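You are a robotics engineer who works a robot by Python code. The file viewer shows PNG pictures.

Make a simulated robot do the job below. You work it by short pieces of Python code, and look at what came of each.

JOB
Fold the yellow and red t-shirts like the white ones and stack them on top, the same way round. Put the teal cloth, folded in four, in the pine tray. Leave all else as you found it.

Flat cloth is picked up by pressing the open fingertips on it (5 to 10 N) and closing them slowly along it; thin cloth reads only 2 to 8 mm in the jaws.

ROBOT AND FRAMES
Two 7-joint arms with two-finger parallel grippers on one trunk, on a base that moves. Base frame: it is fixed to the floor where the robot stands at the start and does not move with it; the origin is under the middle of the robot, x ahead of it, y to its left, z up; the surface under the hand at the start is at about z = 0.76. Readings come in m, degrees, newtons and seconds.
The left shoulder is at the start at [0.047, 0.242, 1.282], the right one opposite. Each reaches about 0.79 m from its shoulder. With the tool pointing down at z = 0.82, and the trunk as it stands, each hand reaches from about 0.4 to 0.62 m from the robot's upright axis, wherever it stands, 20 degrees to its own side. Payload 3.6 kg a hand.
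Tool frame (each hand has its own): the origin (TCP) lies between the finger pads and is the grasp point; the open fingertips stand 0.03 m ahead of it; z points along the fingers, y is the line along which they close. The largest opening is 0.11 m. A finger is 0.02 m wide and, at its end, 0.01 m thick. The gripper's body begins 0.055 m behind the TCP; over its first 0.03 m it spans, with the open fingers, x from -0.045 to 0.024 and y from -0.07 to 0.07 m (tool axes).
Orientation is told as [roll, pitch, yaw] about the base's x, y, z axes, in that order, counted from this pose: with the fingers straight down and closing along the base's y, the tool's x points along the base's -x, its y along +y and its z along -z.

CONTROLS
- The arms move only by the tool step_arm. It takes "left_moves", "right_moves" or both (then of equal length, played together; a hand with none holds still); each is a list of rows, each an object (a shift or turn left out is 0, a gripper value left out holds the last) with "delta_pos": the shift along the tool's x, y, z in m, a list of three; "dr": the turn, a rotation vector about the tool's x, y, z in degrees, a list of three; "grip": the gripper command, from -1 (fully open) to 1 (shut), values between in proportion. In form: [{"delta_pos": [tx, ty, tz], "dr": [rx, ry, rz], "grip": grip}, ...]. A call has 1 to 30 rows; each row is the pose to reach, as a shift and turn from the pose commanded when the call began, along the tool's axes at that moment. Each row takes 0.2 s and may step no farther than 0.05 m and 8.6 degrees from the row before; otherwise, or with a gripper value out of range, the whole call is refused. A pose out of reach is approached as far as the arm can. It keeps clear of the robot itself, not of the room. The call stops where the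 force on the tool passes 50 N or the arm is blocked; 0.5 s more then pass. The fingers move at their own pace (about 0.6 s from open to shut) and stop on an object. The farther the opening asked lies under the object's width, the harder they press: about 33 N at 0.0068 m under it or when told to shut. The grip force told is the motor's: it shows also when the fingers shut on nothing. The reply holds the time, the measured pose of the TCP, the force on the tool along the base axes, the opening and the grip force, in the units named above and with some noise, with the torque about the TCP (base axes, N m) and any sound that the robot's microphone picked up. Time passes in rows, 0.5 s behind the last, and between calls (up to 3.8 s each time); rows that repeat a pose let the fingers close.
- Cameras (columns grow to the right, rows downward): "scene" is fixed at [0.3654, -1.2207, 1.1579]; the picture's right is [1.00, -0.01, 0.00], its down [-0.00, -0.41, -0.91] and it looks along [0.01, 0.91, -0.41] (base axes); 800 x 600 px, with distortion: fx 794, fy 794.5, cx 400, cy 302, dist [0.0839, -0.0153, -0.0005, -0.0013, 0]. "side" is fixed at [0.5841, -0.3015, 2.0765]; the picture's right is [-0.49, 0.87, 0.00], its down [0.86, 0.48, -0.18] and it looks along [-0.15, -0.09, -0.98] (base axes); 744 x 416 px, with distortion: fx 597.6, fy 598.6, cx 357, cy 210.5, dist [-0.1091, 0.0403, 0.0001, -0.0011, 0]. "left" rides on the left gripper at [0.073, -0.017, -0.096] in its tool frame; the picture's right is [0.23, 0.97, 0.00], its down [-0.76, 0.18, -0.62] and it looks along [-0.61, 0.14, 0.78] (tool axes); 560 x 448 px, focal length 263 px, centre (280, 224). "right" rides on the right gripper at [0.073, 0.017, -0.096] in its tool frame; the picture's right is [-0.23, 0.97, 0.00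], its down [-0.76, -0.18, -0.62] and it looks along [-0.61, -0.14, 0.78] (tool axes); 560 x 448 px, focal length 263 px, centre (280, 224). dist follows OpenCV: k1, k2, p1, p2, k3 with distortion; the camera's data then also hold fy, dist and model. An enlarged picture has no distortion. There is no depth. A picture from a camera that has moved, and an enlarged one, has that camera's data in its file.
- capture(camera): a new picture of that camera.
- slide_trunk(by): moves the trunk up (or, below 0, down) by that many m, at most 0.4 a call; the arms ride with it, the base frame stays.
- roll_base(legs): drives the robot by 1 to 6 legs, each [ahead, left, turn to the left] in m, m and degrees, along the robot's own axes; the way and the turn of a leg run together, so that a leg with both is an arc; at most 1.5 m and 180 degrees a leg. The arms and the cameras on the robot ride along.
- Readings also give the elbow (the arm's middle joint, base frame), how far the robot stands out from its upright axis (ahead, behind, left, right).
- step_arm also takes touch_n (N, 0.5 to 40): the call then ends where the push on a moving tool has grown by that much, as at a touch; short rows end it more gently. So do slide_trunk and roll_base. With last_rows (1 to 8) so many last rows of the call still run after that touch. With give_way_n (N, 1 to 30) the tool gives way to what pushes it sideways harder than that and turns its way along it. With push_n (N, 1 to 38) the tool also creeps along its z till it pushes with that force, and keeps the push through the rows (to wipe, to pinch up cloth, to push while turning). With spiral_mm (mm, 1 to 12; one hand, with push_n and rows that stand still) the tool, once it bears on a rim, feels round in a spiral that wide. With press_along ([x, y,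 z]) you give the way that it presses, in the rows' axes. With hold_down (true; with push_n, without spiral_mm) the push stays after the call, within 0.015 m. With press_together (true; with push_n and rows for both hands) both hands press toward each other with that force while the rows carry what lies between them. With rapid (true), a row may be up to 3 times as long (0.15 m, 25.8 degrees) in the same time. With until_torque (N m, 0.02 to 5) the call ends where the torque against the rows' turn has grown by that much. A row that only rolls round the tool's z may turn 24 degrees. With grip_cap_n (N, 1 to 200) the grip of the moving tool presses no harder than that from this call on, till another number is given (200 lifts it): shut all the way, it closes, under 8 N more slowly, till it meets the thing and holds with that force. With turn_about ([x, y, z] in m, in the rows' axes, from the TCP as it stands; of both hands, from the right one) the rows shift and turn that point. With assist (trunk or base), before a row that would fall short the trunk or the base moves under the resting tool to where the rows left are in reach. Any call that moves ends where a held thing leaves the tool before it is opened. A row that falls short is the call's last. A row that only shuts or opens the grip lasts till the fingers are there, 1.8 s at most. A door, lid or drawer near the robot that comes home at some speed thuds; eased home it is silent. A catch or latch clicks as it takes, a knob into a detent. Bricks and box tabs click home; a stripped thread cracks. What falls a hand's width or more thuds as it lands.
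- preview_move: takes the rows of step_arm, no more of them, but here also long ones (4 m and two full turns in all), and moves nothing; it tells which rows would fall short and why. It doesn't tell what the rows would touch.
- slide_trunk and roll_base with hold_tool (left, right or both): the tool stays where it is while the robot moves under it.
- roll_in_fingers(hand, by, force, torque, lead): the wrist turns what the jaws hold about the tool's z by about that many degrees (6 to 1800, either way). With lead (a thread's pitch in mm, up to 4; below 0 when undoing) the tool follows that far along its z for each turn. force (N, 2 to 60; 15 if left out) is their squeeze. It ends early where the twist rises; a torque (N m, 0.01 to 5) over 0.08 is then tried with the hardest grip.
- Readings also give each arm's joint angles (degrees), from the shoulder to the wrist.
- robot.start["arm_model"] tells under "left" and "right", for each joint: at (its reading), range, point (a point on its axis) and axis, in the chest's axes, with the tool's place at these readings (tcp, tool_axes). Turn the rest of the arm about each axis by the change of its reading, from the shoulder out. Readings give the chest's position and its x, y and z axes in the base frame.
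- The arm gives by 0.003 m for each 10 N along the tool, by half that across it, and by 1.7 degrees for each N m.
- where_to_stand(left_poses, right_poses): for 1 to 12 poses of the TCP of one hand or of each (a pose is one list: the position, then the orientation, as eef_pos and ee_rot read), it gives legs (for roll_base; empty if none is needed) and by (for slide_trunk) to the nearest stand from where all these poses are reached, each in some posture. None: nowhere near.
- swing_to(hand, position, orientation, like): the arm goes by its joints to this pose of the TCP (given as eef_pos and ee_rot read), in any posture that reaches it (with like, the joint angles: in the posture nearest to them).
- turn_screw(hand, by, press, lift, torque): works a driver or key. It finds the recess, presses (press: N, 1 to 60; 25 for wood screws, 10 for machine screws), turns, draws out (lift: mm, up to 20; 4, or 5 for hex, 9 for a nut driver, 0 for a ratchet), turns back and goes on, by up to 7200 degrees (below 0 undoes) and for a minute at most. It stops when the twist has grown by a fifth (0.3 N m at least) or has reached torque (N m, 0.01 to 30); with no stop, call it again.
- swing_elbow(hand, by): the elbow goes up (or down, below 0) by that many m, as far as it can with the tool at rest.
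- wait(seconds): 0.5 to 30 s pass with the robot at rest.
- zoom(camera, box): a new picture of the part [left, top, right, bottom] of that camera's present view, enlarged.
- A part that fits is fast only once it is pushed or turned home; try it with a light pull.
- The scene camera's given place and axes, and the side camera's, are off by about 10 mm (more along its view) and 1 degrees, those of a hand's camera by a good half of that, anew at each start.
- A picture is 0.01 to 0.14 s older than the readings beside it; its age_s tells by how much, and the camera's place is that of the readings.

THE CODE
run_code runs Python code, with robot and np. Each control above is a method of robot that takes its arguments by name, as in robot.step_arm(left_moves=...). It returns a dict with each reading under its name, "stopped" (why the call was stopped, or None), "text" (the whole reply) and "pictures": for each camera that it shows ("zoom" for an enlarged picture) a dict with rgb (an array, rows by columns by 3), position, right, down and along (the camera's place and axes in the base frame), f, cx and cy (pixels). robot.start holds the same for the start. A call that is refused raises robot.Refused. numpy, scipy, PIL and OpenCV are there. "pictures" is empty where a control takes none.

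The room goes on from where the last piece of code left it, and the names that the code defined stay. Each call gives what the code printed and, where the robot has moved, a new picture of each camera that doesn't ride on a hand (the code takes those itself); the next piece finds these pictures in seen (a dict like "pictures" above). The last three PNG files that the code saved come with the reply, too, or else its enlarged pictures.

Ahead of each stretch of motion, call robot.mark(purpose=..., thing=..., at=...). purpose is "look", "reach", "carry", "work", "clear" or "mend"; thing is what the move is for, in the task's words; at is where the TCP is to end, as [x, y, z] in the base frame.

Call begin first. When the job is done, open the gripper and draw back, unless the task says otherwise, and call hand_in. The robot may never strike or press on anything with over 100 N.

Request:
begin()

```text
The code runs in /workdir/runs/start0.
clock: 0.0
left_eef_pos: [0.3493, -0.022, 1.0015]
left_ee_rot: [0.1, -0.4, -0.1]
left_force: [0.0, 0.0, 0.0]
left_ft_torque: [0.0, 0.0, 0.0]
left_width: 0.11
left_grasp_force: 0.0
left_joint angles: [59.8, 7.2, -72.3, 105.5, 112.4, -140.4, 141.5]
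left_elbow: [0.3101, 0.2529, 1.1119]
right_eef_pos: [0.3648, -0.4089, 1.0174]
right_ee_rot: [-0.3, -0.3, -0.3]
right_force: [0.0, 0.0, 0.0]
right_ft_torque: [0.0, 0.0, 0.0]
right_width: 0.11
right_grasp_force: 0.0
right_joint angles: [14.1, 48.9, 2.6, 116.8, 162.0, 163.6, 126.9]
right_elbow: [0.1099, -0.4782, 1.0859]
trunk travel left (down, up): [-0.397, 0.366]
robot x, y, heading: [0.0038, 0.0009, -0.1]
stands out: [0.42, 0.27, 0.32, 0.55]
chest position: [0.0275, -0.0003, 1.2831]
chest axes: [[0.9972, 0.0, -0.0752], [0.0, 1.0, 0.0002], [0.0752, -0.0002, 0.9972]]
at 0 s; pictures: scene, side
```

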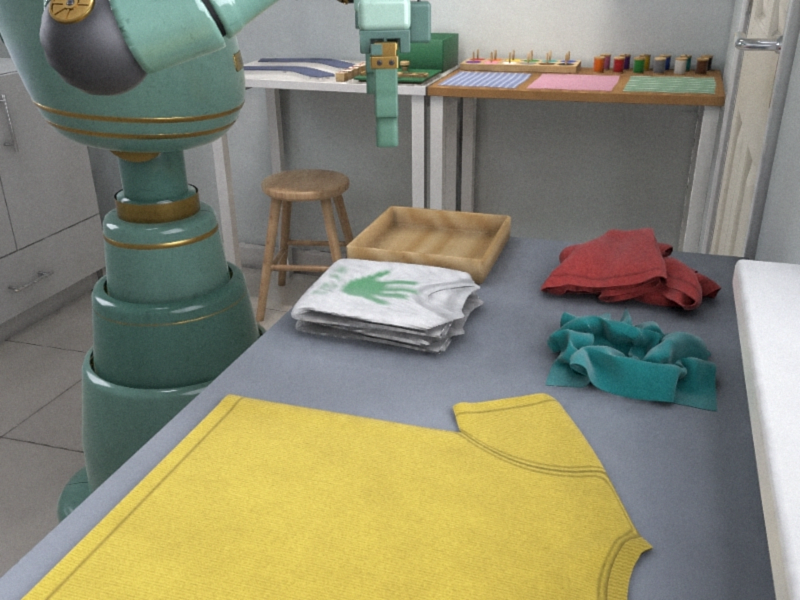

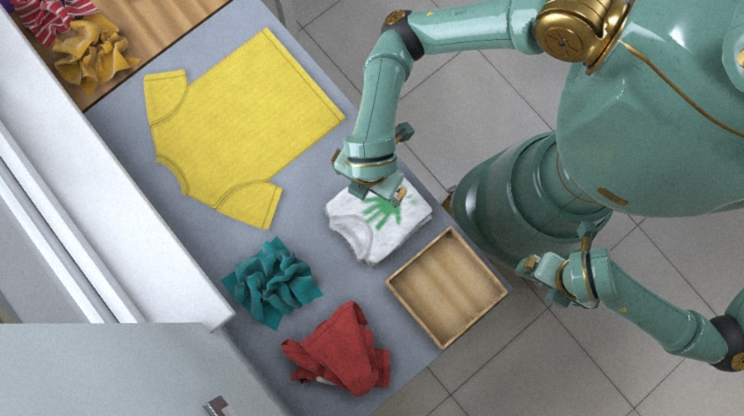

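```python
import cv2, json
from PIL import Image
print(robot.start.keys())
for k,v in robot.start['pictures'].items():
    print(k, {a:b for a,b in v.items() if a!='rgb'})
print(robot.start['arm_model'])
l=robot.capture(camera='left'); r=robot.capture(camera='right')
print(l.keys(), l['text'])
Image.fromarray(l['pictures']['left']['rgb']).save('l.png')
Image.fromarray(r['pictures']['right']['rgb']).save('r.png')
```

```text
dict_keys(['stopped', 'text', 'clock', 'left_eef_pos', 'left_ee_rot', 'left_force', 'left_ft_torque', 'left_width', 'left_grasp_force', 'left_joint angles', 'left_elbow', 'right_eef_pos', 'right_ee_rot', 'right_force', 'right_ft_torque', 'right_width', 'right_grasp_force', 'right_joint angles', 'right_elbow', 'trunk travel left (down, up)', 'robot x, y, heading', 'stands out', 'chest position', 'chest axes', 'pictures', 'arm_model'])
scene {'position': array([ 0.3654, -1.2207,  1.1579]), 'right': array([ 1.    , -0.0096,  0.    ]), 'down': array([-0.0039, -0.4079, -0.913 ]), 'along': array([ 0.0088,  0.913 , -0.4079]), 'f': 794.0, 'cx': 400.0, 'cy': 302.0, 'fy': 794.5, 'dist': array([ 0.0839, -0.0153, -0.0005, -0.0013,  0.    ]), 'model': 'radial', 'age_s': 0.054}
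right {'position': array([ 0.2916, -0.3913,  1.1125]), 'right': array([ 0.2314,  0.9729, -0.0046]), 'down': array([ 0.758 , -0.1773,  0.6276]), 'along': array([ 0.6098, -0.1486, -0.7785]), 'f': 263.1, 'cx': 280.0, 'cy': 224.0, 'age_s': 0.025}
left {'position': array([ 0.2764, -0.0402,  1.0963]), 'right': array([-2.264e-01,  9.740e-01,  2.000e-04]), 'down': array([0.7581, 0.1761, 0.6279]), 'along': array([ 0.6116,  0.1423, -0.7782]), 'f': 263.1, 'cx': 280.0, 'cy': 224.0, 'age_s': 0.035}
side {'position': array([ 0.5841, -0.3015,  2.0765]), 'right': array([-0.4921,  0.8705,  0.    ]), 'down': array([ 0.8567,  0.4843, -0.1777]), 'along': array([-0.1547, -0.0875, -0.9841]), 'f': 597.6, 'cx': 357.0, 'cy': 210.5, 'fy': 598.6, 'dist': array([-1.091e-01,  4.030e-02,  1.000e-04, -1.100e-03,  0.000e+00]), 'model': 'radial', 'age_s': 0.046}
{'left': {'at': [59.81, 7.22, -72.29, 105.48, 112.41, -140.45, 141.47], 'range': [[-66.0, 170.0], [-23.0, 147.0], [-147.0, 147.0], [2.0, 144.0], [-164.0, 164.0], [-164.0, 164.0], [-172.0, 172.0]], 'point': [[0.0195, 0.1739, 0.0002], [0.0195, 0.242, 0.0002], [0.0998, 0.2537, -0.0465], [0.2946, 0.2536, -0.1494], [0.3223, 0.1627, -0.1316], [0.3259, -0.0222, -0.0672], [0.3304, -0.0221, -0.122]], 'axis': [[0.0, -1.0, 0.0002], [0.5025, 0.0002, 0.8646], [-0.8577, -0.1255, 0.4985], [-0.4456, -0.302, -0.8427], [-0.0181, 0.9442, -0.3288], [-0.5784, 0.6771, 0.455], [-0.0831, -0.0019, 0.9965]], 'slides': [False, False, False, False, False, False, False], 'tcp': [0.3417, -0.0218, -0.2565], 'tool_axes': [[-0.9965, 0.0013, -0.0831], [0.0011, 1.0, 0.002], [0.0831, 0.0019, -0.9965]]}, 'right': {'at': [14.06, 48.88, 2.57, 116.75, 162.03, 163.59, 126.92], 'range': [[-66.0, 170.0], [-23.0, 147.0], [-147.0, 147.0], [2.0, 144.0], [-164.0, 164.0], [-164.0, 164.0], [-172.0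, 172.0]], 'point': [[0.0195, -0.1734, 0.0003], [0.0195, -0.2415, 0.0003], [0.0344, -0.312, -0.0594], [0.0974, -0.4774, -0.1906], [0.1866, -0.4686, -0.1545], [0.3405, -0.4073, -0.05], [0.345, -0.4076, -0.1049]], 'axis': [[0.0, -1.0, 0.0002], [-0.97, 0.0, -0.2432], [0.1599, -0.7535, -0.6377], [-0.2265, -0.6568, 0.7192], [0.786, 0.3129, 0.5333], [0.7334, 0.5141, -0.4447], [0.0816, -0.0056, -0.9967]], 'slides': [False, False, False, False, False, False, False], 'tcp': [0.356, -0.4084, -0.2394], 'tool_axes': [[-0.9967, 0.0046, -0.0816], [0.005, 1.0, -0.0052], [0.0816, -0.0056, -0.9967]]}}
dict_keys(['stopped', 'text', 'taken', 'pictures']) taken
at 0 s; pictures: l.png, r.png
```

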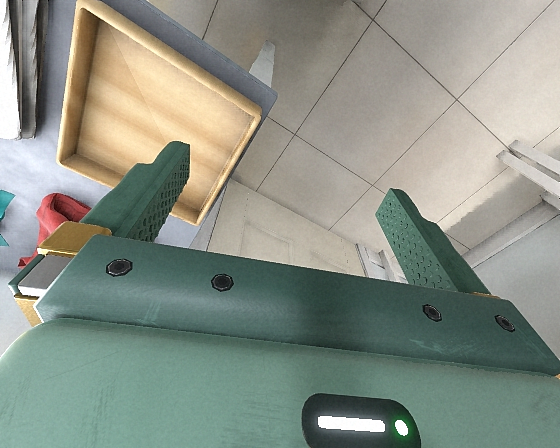

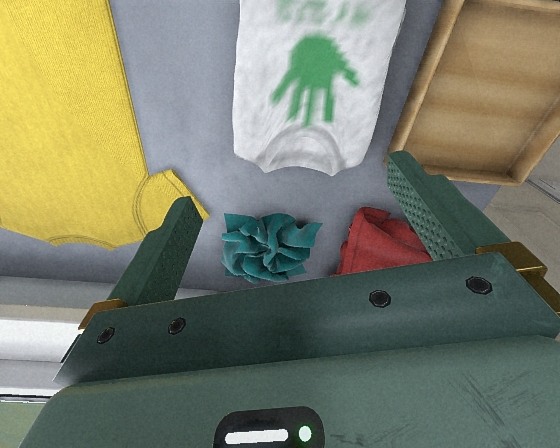

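```python
def save(img,name): Image.fromarray(np.asarray(img).astype(np.uint8)).save(name)
def zoom(cam,box,name):
    z=robot.zoom(camera=cam,box=box)['pictures']['zoom']
    save(z['rgb'],name); return z
z1=zoom('scene',[270,230,510,380],'z1.png')
z2=zoom('side',[300,140,460,290],'z2.png')
z3=zoom('right',[200,0,440,200],'z3.png')
print({a:b for a,b in z1.items() if a!='rgb'}, z1['rgb'].shape)
```

```text
{'position': array([ 0.3654, -1.2207,  1.1579]), 'right': array([ 1.    , -0.0096,  0.    ]), 'down': array([-0.0039, -0.4079, -0.913 ]), 'along': array([ 0.0088,  0.913 , -0.4079]), 'f': 2652.2, 'cx': 432.9, 'cy': 290.6, 'age_s': 0.054} (602, 800, 3)
at 0 s; pictures: z1.png, z2.png, z3.png
```

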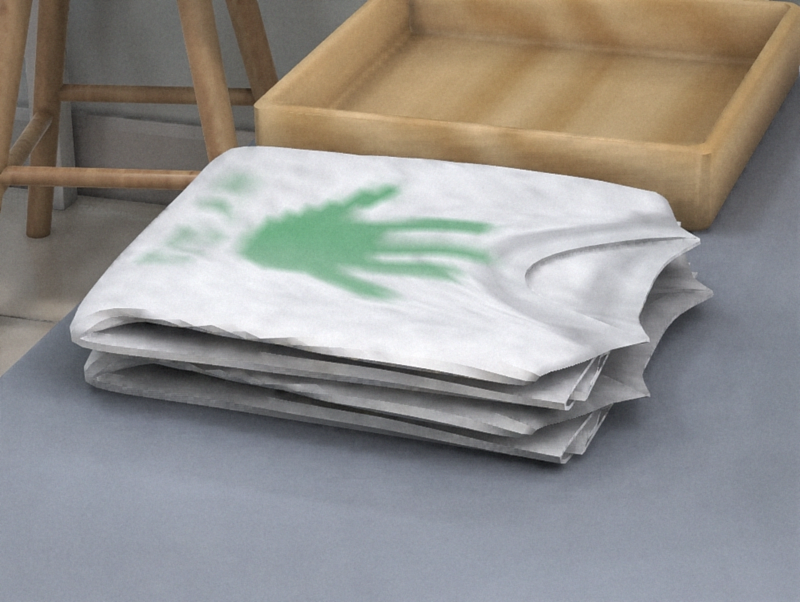

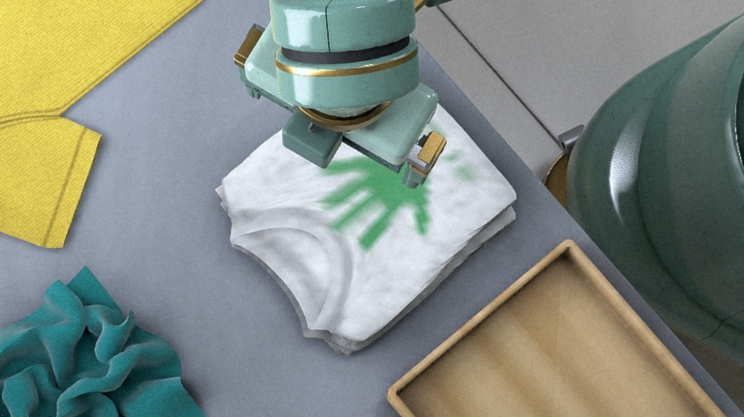

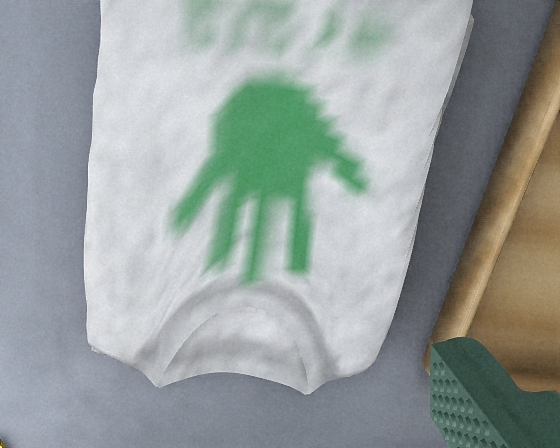

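```python
z4=zoom('scene',[520,210,740,420],'z4.png')
z5=zoom('side',[200,220,420,410],'z5.png')
z6=zoom('side',[100,0,380,250],'z6.png')
```

```text
at 0 s; pictures: z4.png, z5.png, z6.png
```

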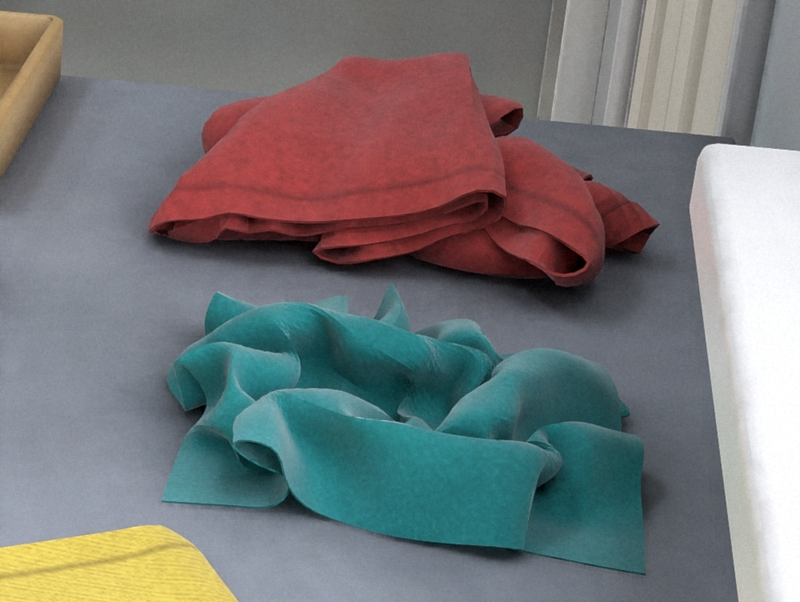

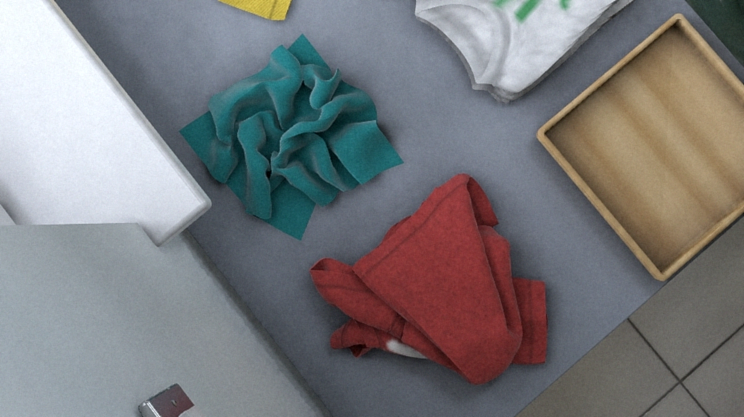

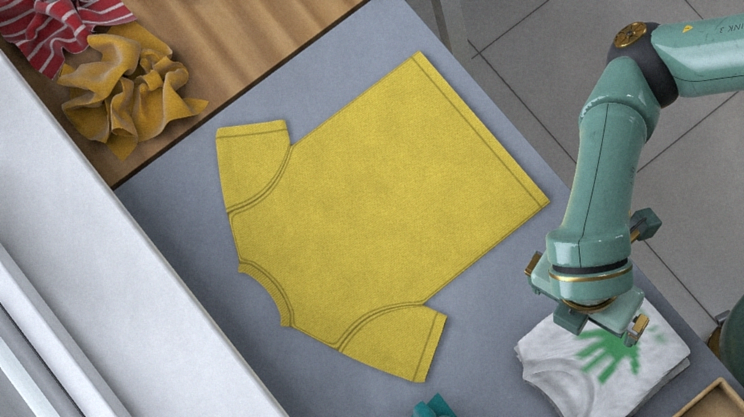

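```python
def Kof(c): return np.array([[c['f'],0,c['cx']],[0,c.get('fy',c['f']),c['cy']],[0,0,1.]])
def Rof(c): return np.array([c['right'],c['down'],c['along']],float)
def proj(c,P):
    P=np.atleast_2d(np.asarray(P,float))
    Q=(P-np.asarray(c['position']))@Rof(c).T
    x=Q[:,0]/Q[:,2]; y=Q[:,1]/Q[:,2]
    d=c.get('dist')
    if d is not None:
        k1,k2,p1,p2,k3=d; r2=x*x+y*y; f=1+k1*r2+k2*r2**2+k3*r2**3
        x,y=x*f+2*p1*x*y+p2*(r2+2*x*x), y*f+p1*(r2+2*y*y)+2*p2*x*y
    u=np.stack([c['f']*x+c['cx'],c.get('fy',c['f'])*y+c['cy']],1)
    u[Q[:,2]<=0.01]=-1e4
    return u
def ray(c,uv):
    uv=np.asarray(uv,float).reshape(-1,1,2)
    d=c.get('dist'); d=np.zeros(5) if d is None else np.asarray(d,float)
    n=cv2.undistortPoints(uv,Kof(c),d).reshape(-1,2)
    v=np.c_[n,np.ones(len(n))]@Rof(c)
    return v/np.linalg.norm(v,axis=1,keepdims=True)
def back(c,uv,z=0.76):
    v=ray(c,uv); p=np.asarray(c['position'])
    t=(z-p[2])/v[:,2]
    o=p+v*t[:,None]
    return o[0] if len(o)==1 else o
def tri(*pairs):
    A=np.zeros((3,3)); b=np.zeros(3)
    for c,uv in pairs:
        v=ray(c,uv)[0]; M=np.eye(3)-np.outer(v,v); A+=M; b+=M@np.asarray(c['position'])
    P=np.linalg.solve(A,b)
    return P,[np.round(proj(c,P)[0]-uv,1) for c,uv in pairs]
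def ortho(c,x0=0.1,x1=1.0,y0=-1.2,y1=0.1,z=0.76,s=800,grid=0.1,name=None,pts=None):
    # picture: up = +x, left = +y
    H=int((x1-x0)*s); W=int((y1-y0)*s)
    yy,xx=np.meshgrid(y1-(np.arange(W)+.5)/s, x1-(np.arange(H)+.5)/s)
    u=proj(c,np.c_[xx.ravel(),yy.ravel(),np.full(xx.size,z)]).astype(np.float32)
    img=cv2.remap(np.ascontiguousarray(c['rgb']),u[:,0].reshape(H,W),u[:,1].reshape(H,W),cv2.INTER_CUBIC)
    if grid:
        ov=img.copy()
        for x in np.arange(np.ceil(x0/grid-1e-6)*grid,x1+1e-6,grid):
            r=int(round((x1-x)*s)); cv2.line(ov,(0,r),(W,r),(0,0,0),1)
        for y in np.arange(np.ceil(y0/grid-1e-6)*grid,y1+1e-6,grid):
            q=int(round((y1-y)*s)); cv2.line(ov,(q,0),(q,H),(0,0,0),1)
        img=cv2.addWeighted(ov,0.3,img,0.7,0)
        for x in np.arange(np.ceil(x0/grid-1e-6)*grid,x1+1e-6,grid):
            r=int(round((x1-x)*s)); cv2.putText(img,f'{x:.2f}',(2,r-2),0,0.42,(0,0,255),1,cv2.LINE_AA)
        for y in np.arange(np.ceil(y0/grid-1e-6)*grid,y1+1e-6,grid):
            q=int(round((y1-y)*s)); cv2.putText(img,f'{y:.2f}',(q+2,12),0,0.42,(0,0,255),1,cv2.LINE_AA)
    if pts is not None:
        for p in pts: cv2.circle(img,(int((y1-p[1])*s),int((x1-p[0])*s)),4,(255,0,255),1,cv2.LINE_AA)
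    if name: save(img,name)
    return img
S0=robot.start['pictures']
ortho(S0['side'],0.1,1.0,-1.3,0.15,name='o1.png');
ortho(S0['scene'],0.1,1.0,-1.3,0.15,name='o2.png');
ortho(r['pictures']['right'],0.1,1.0,-1.3,0.15,name='o3.png');
```

```text
at 0 s; pictures: o1.png, o2.png, o3.png
```

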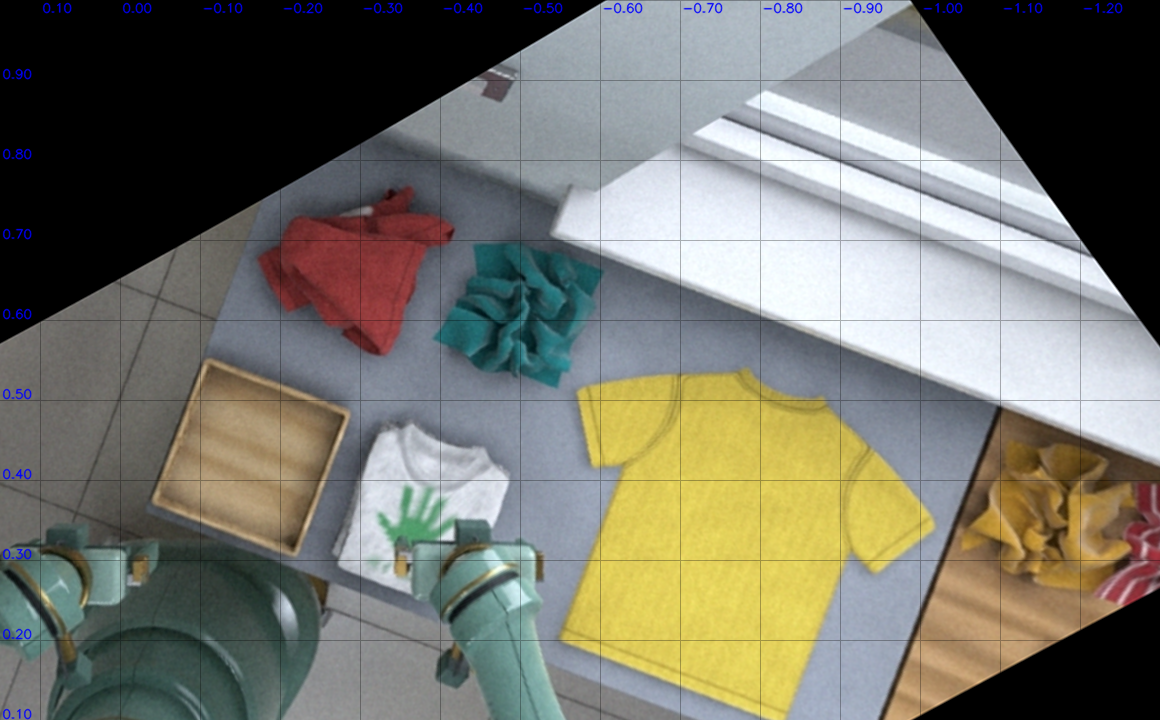

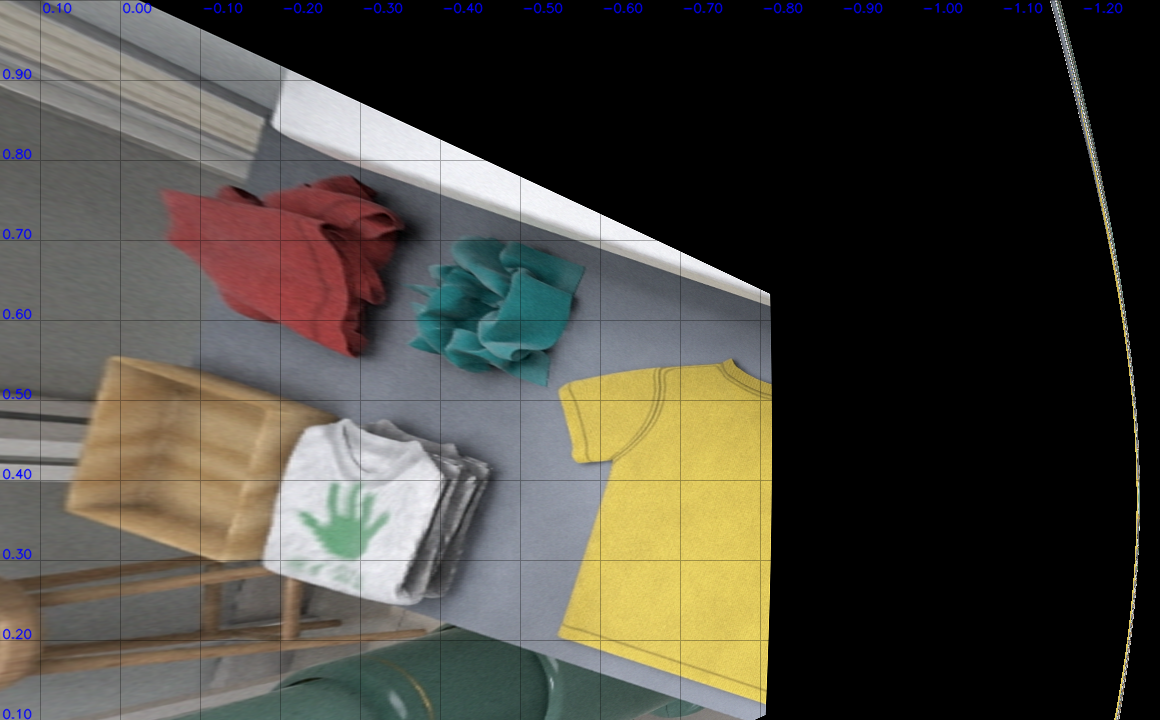

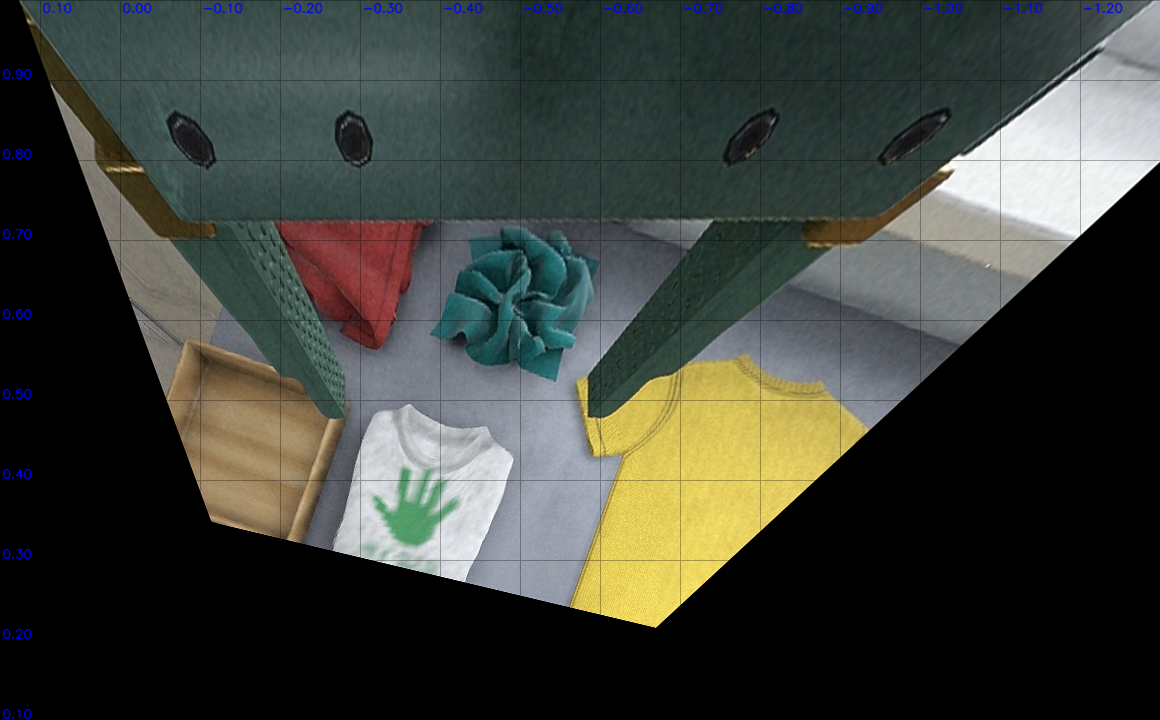

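```python
sd=S0['side']; sc=S0['scene']; rc=r['pictures']['right']; lc=l['pictures']['left']
print('sill corner',tri((sc,(738,262)),(sd,(236,316))))
print('tray near-right top corner',tri((sc,(347,246)),(sd,(450,226))))
print('tray far-right top corner',tri((sc,(485,262)),(sd,(386,281))))
print('tray far-left top corner',tri((sc,(511,216)),(sd,(442,349))))
print('tray near-left top corner',tri((sc,(391,206)),(sd,(508,291))))
print('yellow hem left',tri((sc,(228,395)),(sd,(345,118))))
print('yellow sleeve left top',tri((sc,(549,394)),(sd,(268,229))))
print('yellow collar left',tri((sc,(653,547)),(sd,(186,196))))
print('table front edge (side)', back(sd,[(259,0),(330,80),(425,189),(510,288)]))
print('table front edge (scene)', back(sc,[(0,577),(150,441),(290,313)]))
print('table right end', back(sd,[(84,112),(160,52),(230,0)]))
print('table left end', back(sd,[(374,412),(440,353)]))
```

```text
sill corner (array([ 0.69639935, -0.51105694,  0.88098487]), [array([ 3.5, -0.1]), array([ 1.2, -0.9])])
tray near-right top corner (array([ 0.30830333, -0.2222137 ,  0.79295587]), [array([3. , 0.6]), array([ 0.9, -1.6])])
tray far-right top corner (array([ 0.48343788, -0.28594831,  0.79479292]), [array([1.4, 0.2]), array([ 0.5, -0.7])])
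tray far-left top corner (array([ 0.54518738, -0.11280814,  0.79856739]), [array([5.1, 0.5]), array([ 2.1, -2.7])])
tray near-left top corner (array([ 0.36907587, -0.04596733,  0.79327987]), [array([4. , 0.7]), array([ 1.5, -2.5])])
yellow hem left (array([ 0.20370699, -0.54908253,  0.76019228]), [array([-1.5, -0.4]), array([-0.3,  0.6])])
yellow sleeve left top (array([ 0.51235669, -0.56869015,  0.77067895]), [array([-0.5, -0.1]), array([-0.2,  0.1])])
yellow collar left (array([ 0.54389584, -0.77156013,  0.76713816]), [array([-7.6, -1.2]), array([-1.8,  1.4])])
table front edge (side) [[ 0.04229855 -0.88123571  0.76      ]
 [ 0.1381719  -0.62623869  0.76      ]
 [ 0.25873807 -0.30914927  0.76      ]
 [ 0.36196143 -0.0389877   0.76      ]]
table front edge (scene) [[ 0.09736714 -0.78658947  0.76      ]
 [ 0.15227291 -0.6263397   0.76      ]
 [ 0.24287008 -0.36090163  0.76      ]]
table right end [[ 0.48888634 -1.09640048  0.76      ]
 [ 0.27383514 -1.01897236  0.76      ]
 [ 0.07640111 -0.94358179  0.76      ]]
table left end [[ 0.7391056  -0.17205531  0.76      ]
 [ 0.56102283 -0.10817577  0.76      ]]
at 0 s; pictures: none, as the robot has not moved
```

```python
TH=np.radians(-20.3)
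U=np.array([np.cos(TH),np.sin(TH),0]); V=np.array([-np.sin(TH),np.cos(TH),0]); Z=np.array([0,0,1.])
def T2B(u,v,z=0.76): return U*u+V*v+Z*z
def B2T(P):
    P=np.asarray(P,float); return np.stack([P@U,P@V,P[...,2]],-1)
def orthoT(c,u0=0.3,u1=0.95,v0=-0.95,v1=0.2,z=0.76,s=1000,grid=0.05,name=None,pts=None):
    H=int((u1-u0)*s); W=int((v1-v0)*s)
    vv,uu=np.meshgrid(v1-(np.arange(W)+.5)/s, u1-(np.arange(H)+.5)/s)
    P=uu.reshape(-1,1)*U+vv.reshape(-1,1)*V+Z*z
    q=proj(c,P).astype(np.float32)
    img=cv2.remap(np.ascontiguousarray(c['rgb']),q[:,0].reshape(H,W),q[:,1].reshape(H,W),cv2.INTER_CUBIC)
    if grid:
        ov=img.copy()
        us=np.arange(np.ceil(u0/grid-1e-6)*grid,u1+1e-6,grid); vs=np.arange(np.ceil(v0/grid-1e-6)*grid,v1+1e-6,grid)
        for x in us:
            rr=int(round((u1-x)*s)); cv2.line(ov,(0,rr),(W,rr),(0,0,0),1)
        for y in vs:
            qq=int(round((v1-y)*s)); cv2.line(ov,(qq,0),(qq,H),(0,0,0),1)
        img=cv2.addWeighted(ov,0.25,img,0.75,0)
        for x in us:
            rr=int(round((u1-x)*s)); cv2.putText(img,f'{x:.2f}',(2,rr-2),0,0.4,(0,0,255),1,cv2.LINE_AA)
        for y in vs:
            qq=int(round((v1-y)*s)); cv2.putText(img,f'{y:.2f}',(qq+2,12),0,0.38,(0,0,255),1,cv2.LINE_AA)
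    if pts is not None:
        for p in pts: cv2.circle(img,(int((v1-p[1])*s),int((u1-p[0])*s)),4,(255,0,255),1,cv2.LINE_AA)
    if name: save(img,name)
    return img
zs=robot.zoom(camera='side',box=[60,0,560,416])['pictures']['zoom']
orthoT(sd,name='o1.png');
zy=robot.zoom(camera='side',box=[130,20,360,240])['pictures']['zoom']
orthoT(zy,0.3,0.85,-0.85,-0.3,s=1600,name='o2.png');
zw=robot.zoom(camera='side',box=[300,150,460,290])['pictures']['zoom']
orthoT(zw,0.3,0.65,-0.4,-0.05,z=0.8,s=2000,name='o3.png');
```

```text
at 0 s; pictures: o1.png, o2.png, o3.png
```

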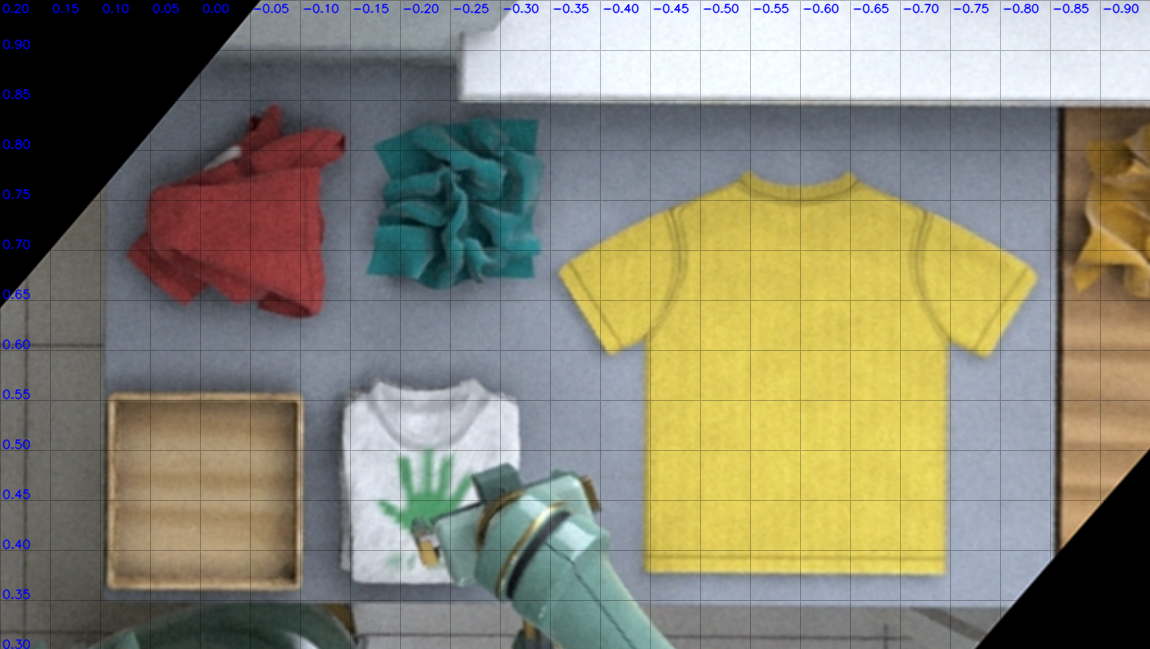

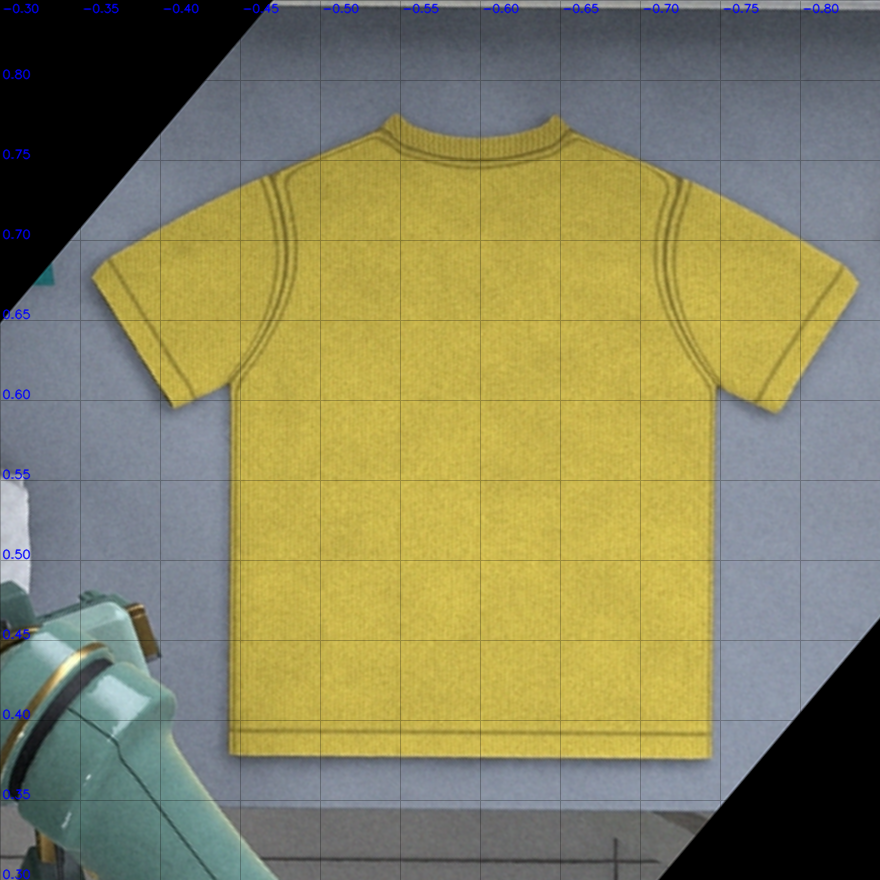

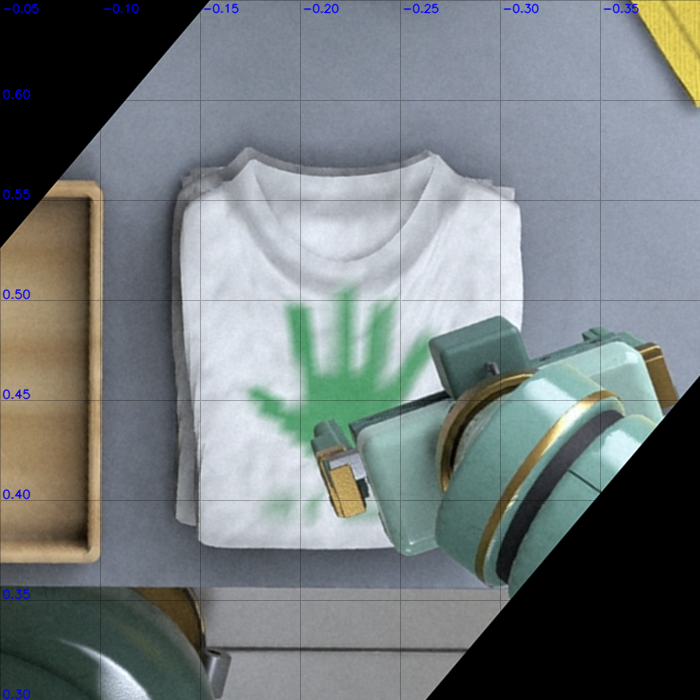

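```python
from scipy.spatial.transform import Rotation as Rot, Slerp
from scipy.optimize import least_squares
R0=np.diag([-1.,1,-1])
def rpy2R(rpy): return Rot.from_euler('xyz',rpy,degrees=True).as_matrix()@R0
def R2rpy(R): return Rot.from_matrix(R@R0.T).as_euler('xyz',degrees=True)
AM=robot.start['arm_model']
def fk(hand,q,full=False):
    m=AM[hand]; R=np.eye(3); t=np.zeros(3); pts=[]
    for i in range(7):
        a=np.array(m['axis'][i]); a=a/np.linalg.norm(a); p=np.array(m['point'][i])
        pts.append(R@p+t)
        Ri=Rot.from_rotvec(a*np.radians(q[i]-m['at'][i])).as_matrix()
        t=R@(p-Ri@p)+t; R=R@Ri
    P=R@np.array(m['tcp'])+t; Rt=R@np.array(m['tool_axes']).T
    return (P,Rt,np.array(pts)) if full else (P,Rt)
st=robot.start
C=np.array(st['chest axes']).T; cp=np.array(st['chest position'])
for h in ('left','right'):
    P,Rt=fk(h,st[h+'_joint angles']); print(C@P+cp, R2rpy(C@Rt), st[h+'_eef_pos'], st[h+'_ee_rot'])
def RT(yaw=0,tilt=0,az=0):
    # tool frame: yaw about vertical relative to the table frame; then fingers leaned by tilt toward table azimuth az
    R=Rot.from_euler('z',np.degrees(TH)+yaw,degrees=True).as_matrix()@R0
    d=np.cos(np.radians(az))*U+np.sin(np.radians(az))*V
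    ax=np.cross(-Z,d)
    return Rot.from_rotvec(ax*np.radians(tilt)).as_matrix()@R
def pose(u,v,z,R): return list(np.round(T2B(u,v,z),4))+list(np.round(R2rpy(R),2))
for uu in (0.6,0.7,0.8):
    w=robot.where_to_stand(left_poses=[pose(uu,0.1,0.79,RT())])
    print(uu,w['text'])
w=robot.where_to_stand(left_poses=[pose(0.67,-0.37,0.79,RT()),pose(0.67,-0.66,0.80,RT())],right_poses=[pose(0.39,-0.45,0.79,RT()),pose(0.39,-0.58,0.8,RT())])
print(w)
```

```text
[ 0.34865049 -0.02229873  1.00162533] [ 0.08067765 -0.42477169 -0.05373814] [0.3493, -0.022, 1.0015] [0.1, -0.4, -0.1]
[ 0.36473081 -0.40876067  1.01804799] [-0.34984403 -0.46824314 -0.24788928] [0.3648, -0.4089, 1.0174] [-0.3, -0.3, -0.3]
0.6 legs: [[0.075, -0.075, 0.0]]
by: -0.3
0.7 legs: [[0.075, -0.075, 0.0], [0.0, 0.0, -15.0]]
by: -0.3
0.8 legs: [[0.075, 0.0, 0.0], [0.0, 0.0, -60.0]]
by: -0.3
{'stopped': None, 'text': 'legs: None\nby: None', 'legs': None, 'by': None, 'pictures': {}}
at 0 s; pictures: scene, side
```

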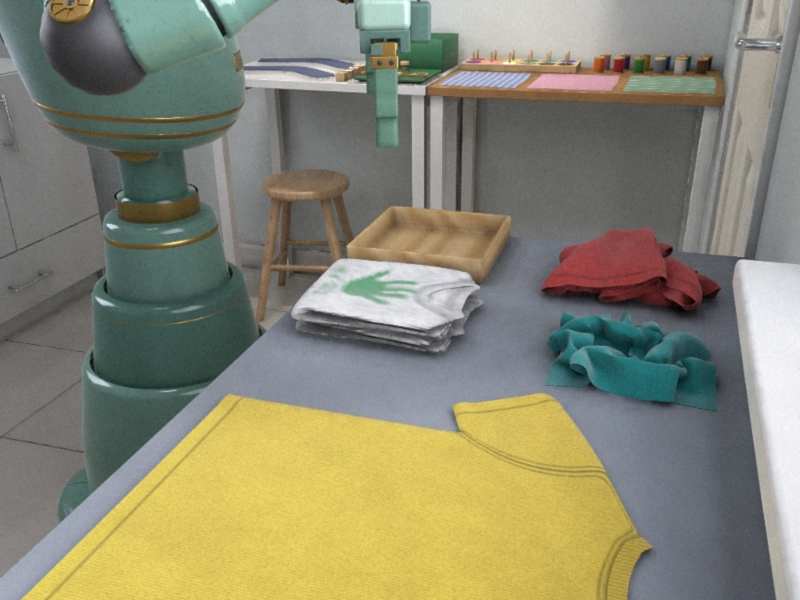

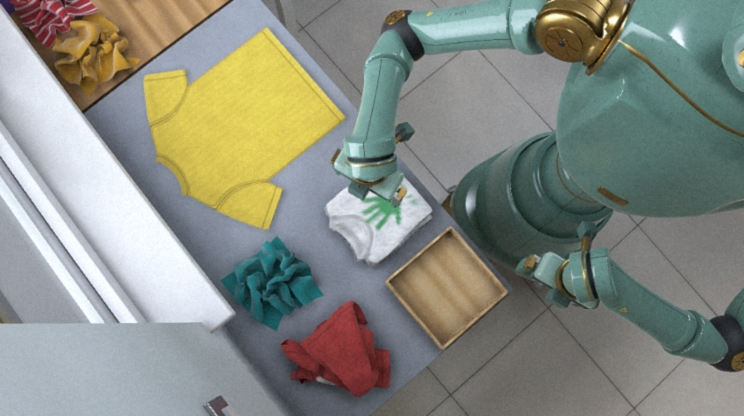

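```python
# fast FK/IK
def _rod(a,th):
    K=np.array([[0,-a[2],a[1]],[a[2],0,-a[0]],[-a[1],a[0],0]])
    return np.eye(3)+np.sin(th)*K+(1-np.cos(th))*K@K
MD={h:dict(a=np.array(AM[h]['axis'])/np.linalg.norm(AM[h]['axis'],axis=1,keepdims=True),p=np.array(AM[h]['point']),at=np.array(AM[h]['at']),
           tcp=np.array(AM[h]['tcp']),T=Rot.from_matrix(np.array(AM[h]['tool_axes']).T).as_matrix(),rg=np.array(AM[h]['range'])) for h in ('left','right')}
def fkj(h,q):
    m=MD[h]; R=np.eye(3); t=np.zeros(3); pts=np.zeros((7,3)); ax=np.zeros((7,3))
    for i in range(7):
        p=m['p'][i]; pts[i]=R@p+t; ax[i]=R@m['a'][i]
        Ri=_rod(m['a'][i],np.radians(q[i]-m['at'][i])); t=R@(p-Ri@p)+t; R=R@Ri
    P=R@m['tcp']+t; Rt=R@m['T']
    J=np.vstack([np.cross(ax,P-pts).T,ax.T])
    return P,Rt,pts,J
def ik(h,P,R,q0,it=60,margin=4):
    q=np.array(q0,float); rg=MD[h]['rg']; lo=rg[:,0]+margin; hi=rg[:,1]-margin
    for k in range(it):
        p,Rt,pts,J=fkj(h,q)
        e=np.r_[P-p,0.2*Rot.from_matrix(R@Rt.T).as_rotvec()]
        if np.linalg.norm(e)<3e-4: break
        J=J.copy(); J[3:]*=0.2
        free=np.ones(7,bool)
        for _ in range(3):
            Jf=J*free
            dq=Jf.T@np.linalg.solve(Jf@Jf.T+4e-4*np.eye(6),e)
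            dq=np.degrees(dq); m=np.abs(dq).max()
            if m>20: dq*=20/m
            bad=((q<=lo+1e-6)&(dq<0))|((q>=hi-1e-6)&(dq>0))
            if not (bad&free).any(): break
            free&=~bad
        q=np.clip(q+dq,lo,hi)
    p,Rt,pts,J=fkj(h,q)
    err=np.linalg.norm(np.r_[P-p,0.2*Rot.from_matrix(R@Rt.T).as_rotvec()])
    return q,err,pts
def chest(ur,vr,hd,zc,pitch=4.3):
    Rb=Rot.from_euler('z',np.degrees(TH)+hd,degrees=True).as_matrix()
    Cc=Rb@Rot.from_euler('y',pitch,degrees=True).as_matrix()
    return T2B(ur,vr,zc)+Rb@np.array([0.0237,0,0]),Cc
def ikw(h,P,R,ch,q0,**k):
    c,Cc=ch
    q,e,pts=ik(h,Cc.T@(P-c),Cc.T@R,q0,**k)
    return q,e,pts@Cc.T+c
qL=np.array(st['left_joint angles']); qR=np.array(st['right_joint angles'])
for zc in (1.28,1.18,1.08,1.0):
    ch=chest(0,0,0,zc)
    for tilt in (0,20,35):
        for h,q0,vv in (('left',qL,0.0),('left',qL,0.15),('right',qR,0.0),('right',qR,-0.15)):
            ok=[]
            for uu in np.arange(0.2,0.9,0.025):
                q,e,pts=ikw(h,T2B(uu,vv,0.79),RT(0,tilt,0),ch,q0)
                if e<1e-3: ok.append(uu)
            print(zc,tilt,h,vv,(round(min(ok),3),round(max(ok),3),len(ok)) if ok else None)
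```

```text
1.28 0 left 0.0 (np.float64(0.2), np.float64(0.5), 13)
1.28 0 left 0.15 (np.float64(0.2), np.float64(0.55), 15)
1.28 0 right 0.0 (np.float64(0.2), np.float64(0.375), 8)
1.28 0 right -0.15 (np.float64(0.2), np.float64(0.55), 15)
1.28 20 left 0.0 (np.float64(0.2), np.float64(0.55), 15)
1.28 20 left 0.15 (np.float64(0.2), np.float64(0.6), 17)
1.28 20 right 0.0 None
1.28 20 right -0.15 (np.float64(0.2), np.float64(0.6), 17)
1.28 35 left 0.0 (np.float64(0.2), np.float64(0.575), 16)
1.28 35 left 0.15 (np.float64(0.2), np.float64(0.625), 18)
1.28 35 right 0.0 None
1.28 35 right -0.15 (np.float64(0.2), np.float64(0.625), 18)
1.18 0 left 0.0 (np.float64(0.2), np.float64(0.55), 15)
1.18 0 left 0.15 (np.float64(0.2), np.float64(0.6), 17)
1.18 0 right 0.0 (np.float64(0.275), np.float64(0.5), 10)
1.18 0 right -0.15 (np.float64(0.2), np.float64(0.6), 17)
1.18 20 left 0.0 (np.float64(0.2), np.float64(0.6), 17)
1.18 20 left 0.15 (np.float64(0.25), np.float64(0.65), 17)
1.18 20 right 0.0 (np.float64(0.25), np.float64(0.45), 9)
1.18 20 right -0.15 (np.float64(0.25), np.float64(0.65), 17)
1.18 35 left 0.0 (np.float64(0.2), np.float64(0.65), 19)
1.18 35 left 0.15 (np.float64(0.225), np.float64(0.7), 20)
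1.18 35 right 0.0 None
1.18 35 right -0.15 (np.float64(0.225), np.float64(0.675), 19)
1.08 0 left 0.0 (np.float64(0.2), np.float64(0.575), 16)
1.08 0 left 0.15 (np.float64(0.275), np.float64(0.625), 15)
1.08 0 right 0.0 (np.float64(0.45), np.float64(0.575), 6)
1.08 0 right -0.15 (np.float64(0.4), np.float64(0.625), 10)
1.08 20 left 0.0 (np.float64(0.275), np.float64(0.65), 16)
1.08 20 left 0.15 (np.float64(0.325), np.float64(0.675), 15)
1.08 20 right 0.0 (np.float64(0.2), np.float64(0.575), 13)
1.08 20 right -0.15 (np.float64(0.325), np.float64(0.675), 15)
1.08 35 left 0.0 (np.float64(0.325), np.float64(0.675), 15)
1.08 35 left 0.15 (np.float64(0.375), np.float64(0.725), 15)
1.08 35 right 0.0 (np.float64(0.2), np.float64(0.5), 13)
1.08 35 right -0.15 (np.float64(0.375), np.float64(0.725), 15)
1.0 0 left 0.0 (np.float64(0.2), np.float64(0.575), 16)
1.0 0 left 0.15 (np.float64(0.3), np.float64(0.625), 14)
1.0 0 right 0.0 (np.float64(0.5), np.float64(0.575), 4)
1.0 0 right -0.15 (np.float64(0.55), np.float64(0.625), 4)
1.0 20 left 0.0 (np.float64(0.2), np.float64(0.65), 19)
1.0 20 left 0.15 (np.float64(0.35), np.float64(0.7), 15)
1.0 20 right 0.0 (np.float64(0.475), np.float64(0.625), 7)
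1.0 20 right -0.15 (np.float64(0.45), np.float64(0.7), 11)
1.0 35 left 0.0 (np.float64(0.325), np.float64(0.7), 16)
1.0 35 left 0.15 (np.float64(0.4), np.float64(0.725), 14)
1.0 35 right 0.0 (np.float64(0.25), np.float64(0.575), 8)
1.0 35 right -0.15 (np.float64(0.4), np.float64(0.725), 14)
at 0 s; pictures: none, as the robot has not moved
```

```python
rng=np.random.default_rng(0)
def sols(h,P,R,ch,n=60):
    out=[]; rg=MD[h]['rg']
    for i in range(n):
        q0=rng.uniform(rg[:,0],rg[:,1]); q0[0]=rng.uniform(0,90); q0[1]=rng.uniform(0,70); q0[3]=rng.uniform(30,120); q0[2]=rng.uniform(-90,60)
        q,e,pts=ikw(h,P,R,ch,q0,it=40)
        if e<1e-3: out.append((q,pts))
    return out
np.set_printoptions(precision=3,suppress=True,linewidth=160)
ch=chest(0,0,0,1.15)
for h,vv in (('left',0.1),('right',-0.1)):
    S=sols(h,T2B(0.45,vv,0.79),RT(0),ch,n=50)
    S.sort(key=lambda s:(s[0][5]>0,s[1][3][2]))
    for q,pts in S: print(h,np.round(q),B2T(pts[3]))
```

```text
left [  26.  -16.   -9.   91.   54. -155.   76.] [0.182 0.152 0.883]
left [  31.   -0.  -26.   91.   78. -155.   95.] [0.208 0.227 0.883]
left [  26.  -16.   -9.   91.   53. -154.   75.] [0.182 0.15  0.883]
left [  26.  -17.   -9.   91.   52. -154.   74.] [0.181 0.149 0.883]
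left [  26.  -17.   -9.   91.   52. -154.   74.] [0.181 0.148 0.884]
left [  26.  -17.   -8.   91.   52. -154.   74.] [0.181 0.148 0.884]
left [  26.  -17.   -8.   91.   51. -154.   73.] [0.181 0.146 0.884]
left [  26.  -18.   -8.   91.   50. -153.   72.] [0.18  0.144 0.885]
left [  32.    1.  -28.   91.   80. -153.   96.] [0.213 0.236 0.885]
left [  26.  -18.   -7.   91.   49. -153.   71.] [0.179 0.141 0.885]
left [  26.  -19.   -6.   91.   47. -152.   70.] [0.179 0.138 0.886]
left [  38.   10.  -39.   91.   86. -144.   99.] [0.233 0.275 0.902]
left [  39.   11.  -41.   91.   87. -142.   99.] [0.238 0.282 0.906]
left [  48.   19.  -57.   91.   91. -127.   99.] [0.266 0.32  0.943]
left [  50.   20.  -59.   91.   92. -125.   99.] [0.27  0.324 0.948]
left [  51.   20.  -60.   91.   92. -124.   99.] [0.271 0.326 0.951]
left [  53.   22.  -64.   91.   93. -120.   99.] [0.278 0.332 0.962]
left [  61.   24.  -74.   91.   95. -111.   98.] [0.294 0.344 0.991]
left [ 107.    8. -142.   91.  120.  -47.   81.] [0.352 0.27  1.193]
left [ 26. -17.  -9.  91. 101. 154. 123.] [0.181 0.148 0.884]
left [ 26. -17.  -8.  91. 101. 154. 123.] [0.181 0.146 0.884]
left [ 26. -17.  -8.  91. 101. 154. 123.] [0.181 0.146 0.884]
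left [ 26. -18.  -7.  91. 100. 153. 123.] [0.18  0.142 0.885]
left [ 26. -19.  -7.  91. 100. 153. 123.] [0.179 0.14  0.886]
left [ 26. -19.  -6.  91. 100. 153. 122.] [0.179 0.138 0.886]
left [ 26. -19.  -6.  91. 100. 152. 122.] [0.179 0.138 0.886]
left [ 34.   5. -33.  91. 140. 150. 154.] [0.221 0.253 0.891]
left [ 35.   6. -34.  91. 142. 148. 157.] [0.223 0.257 0.893]
left [  58.   23.  -71.   91. -160.  114. -156.] [0.289 0.341 0.982]
left [  59.   24.  -72.   91. -159.  113. -156.] [0.29  0.341 0.984]
left [  59.   24.  -73.   91. -158.  112. -155.] [0.292 0.342 0.986]
left [  62.   24.  -76.   91. -155.  109. -152.] [0.296 0.345 0.995]
left [  62.   24.  -76.   91. -154.  109. -152.] [0.297 0.345 0.997]
left [  67.   25.  -83.   91. -147.  103. -147.] [0.306 0.349 1.016]
right [  26.  -16.   -9.   91.   54. -155.   76.] [ 0.182 -0.152  0.883]
right [  26.  -16.   -9.   91.   54. -155.   75.] [ 0.182 -0.152  0.883]
right [  26.  -16.   -9.   91.   53. -154.   74.] [ 0.182 -0.149  0.883]
right [  32.    0.  -27.   91.   79. -154.   95.] [ 0.21  -0.23   0.884]
right [  26.  -17.   -8.   91.   50. -153.   73.] [ 0.18  -0.144  0.885]
right [  26.  -18.   -7.   91.   50. -153.   72.] [ 0.18  -0.143  0.885]
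right [  26.  -18.   -7.   91.   50. -153.   72.] [ 0.18  -0.143  0.885]
right [  26.  -18.   -7.   91.   50. -153.   72.] [ 0.18  -0.143  0.885]
right [  26.  -18.   -7.   91.   49. -153.   72.] [ 0.18  -0.142  0.885]
right [  26.  -19.   -6.   91.   47. -152.   70.] [ 0.179 -0.138  0.886]
right [  26.  -19.   -6.   91.   47. -152.   70.] [ 0.179 -0.137  0.886]
right [  34.    4.  -32.   91.   82. -150.   97.] [ 0.219 -0.249  0.89 ]
right [  44.   15.  -49.   91.   89. -134.   99.] [ 0.252 -0.304  0.924]
right [  45.   17.  -51.   91.   90. -132.   99.] [ 0.256 -0.308  0.929]
right [  51.   20.  -60.   91.   92. -124.   99.] [ 0.271 -0.326  0.951]
right [  57.   23.  -69.   91.   94. -115.   99.] [ 0.286 -0.338  0.976]
right [  61.   24.  -75.   91.   96. -110.   98.] [ 0.295 -0.344  0.994]
right [  63.   25.  -77.   91.   96. -108.   98.] [ 0.298 -0.345  0.999]
right [  67.   25.  -84.   91.   97. -102.   97.] [ 0.307 -0.349  1.019]
right [  89.   22. -115.   91.  105.  -75.   92.] [ 0.34  -0.334  1.111]
right [ 106.    9. -142.   91.  119.  -48.   81.] [ 0.352 -0.273  1.19 ]
right [ 26. -17.  -8.  91. 101. 154. 123.] [ 0.181 -0.147  0.884]
right [ 26. -17.  -8.  91. 101. 154. 123.] [ 0.181 -0.145  0.884]
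right [ 26. -18.  -8.  91. 101. 153. 123.] [ 0.18  -0.144  0.885]
right [ 26. -18.  -8.  91. 101. 153. 123.] [ 0.18  -0.144  0.885]
right [ 26. -18.  -7.  91. 100. 153. 123.] [ 0.18  -0.143  0.885]
right [ 26. -18.  -7.  91. 100. 153. 123.] [ 0.18  -0.142  0.885]
right [ 26. -18.  -7.  91. 100. 153. 123.] [ 0.18  -0.142  0.885]
right [ 26. -18.  -7.  91. 100. 153. 123.] [ 0.18  -0.142  0.885]
right [ 26. -18.  -7.  91. 100. 153. 123.] [ 0.18  -0.141  0.885]
right [ 26. -18.  -7.  91. 100. 153. 123.] [ 0.18  -0.141  0.885]
right [  65.   25.  -81.   91. -149.  105. -149.] [ 0.303 -0.348  1.009]
right [  66.   25.  -82.   91. -148.  104. -148.] [ 0.305 -0.348  1.013]
right [  66.   25.  -82.   91. -148.  104. -148.] [ 0.305 -0.348  1.013]
right [  71.   26.  -89.   91. -141.   98. -143.] [ 0.314 -0.35   1.034]
right [  78.   25.  -98.   91. -132.   90. -138.] [ 0.324 -0.348  1.06 ]
right [ 107.    8. -143.   91.  -84.   47. -124.] [ 0.352 -0.269  1.194]
at 0 s; pictures: none, as the robot has not moved
```

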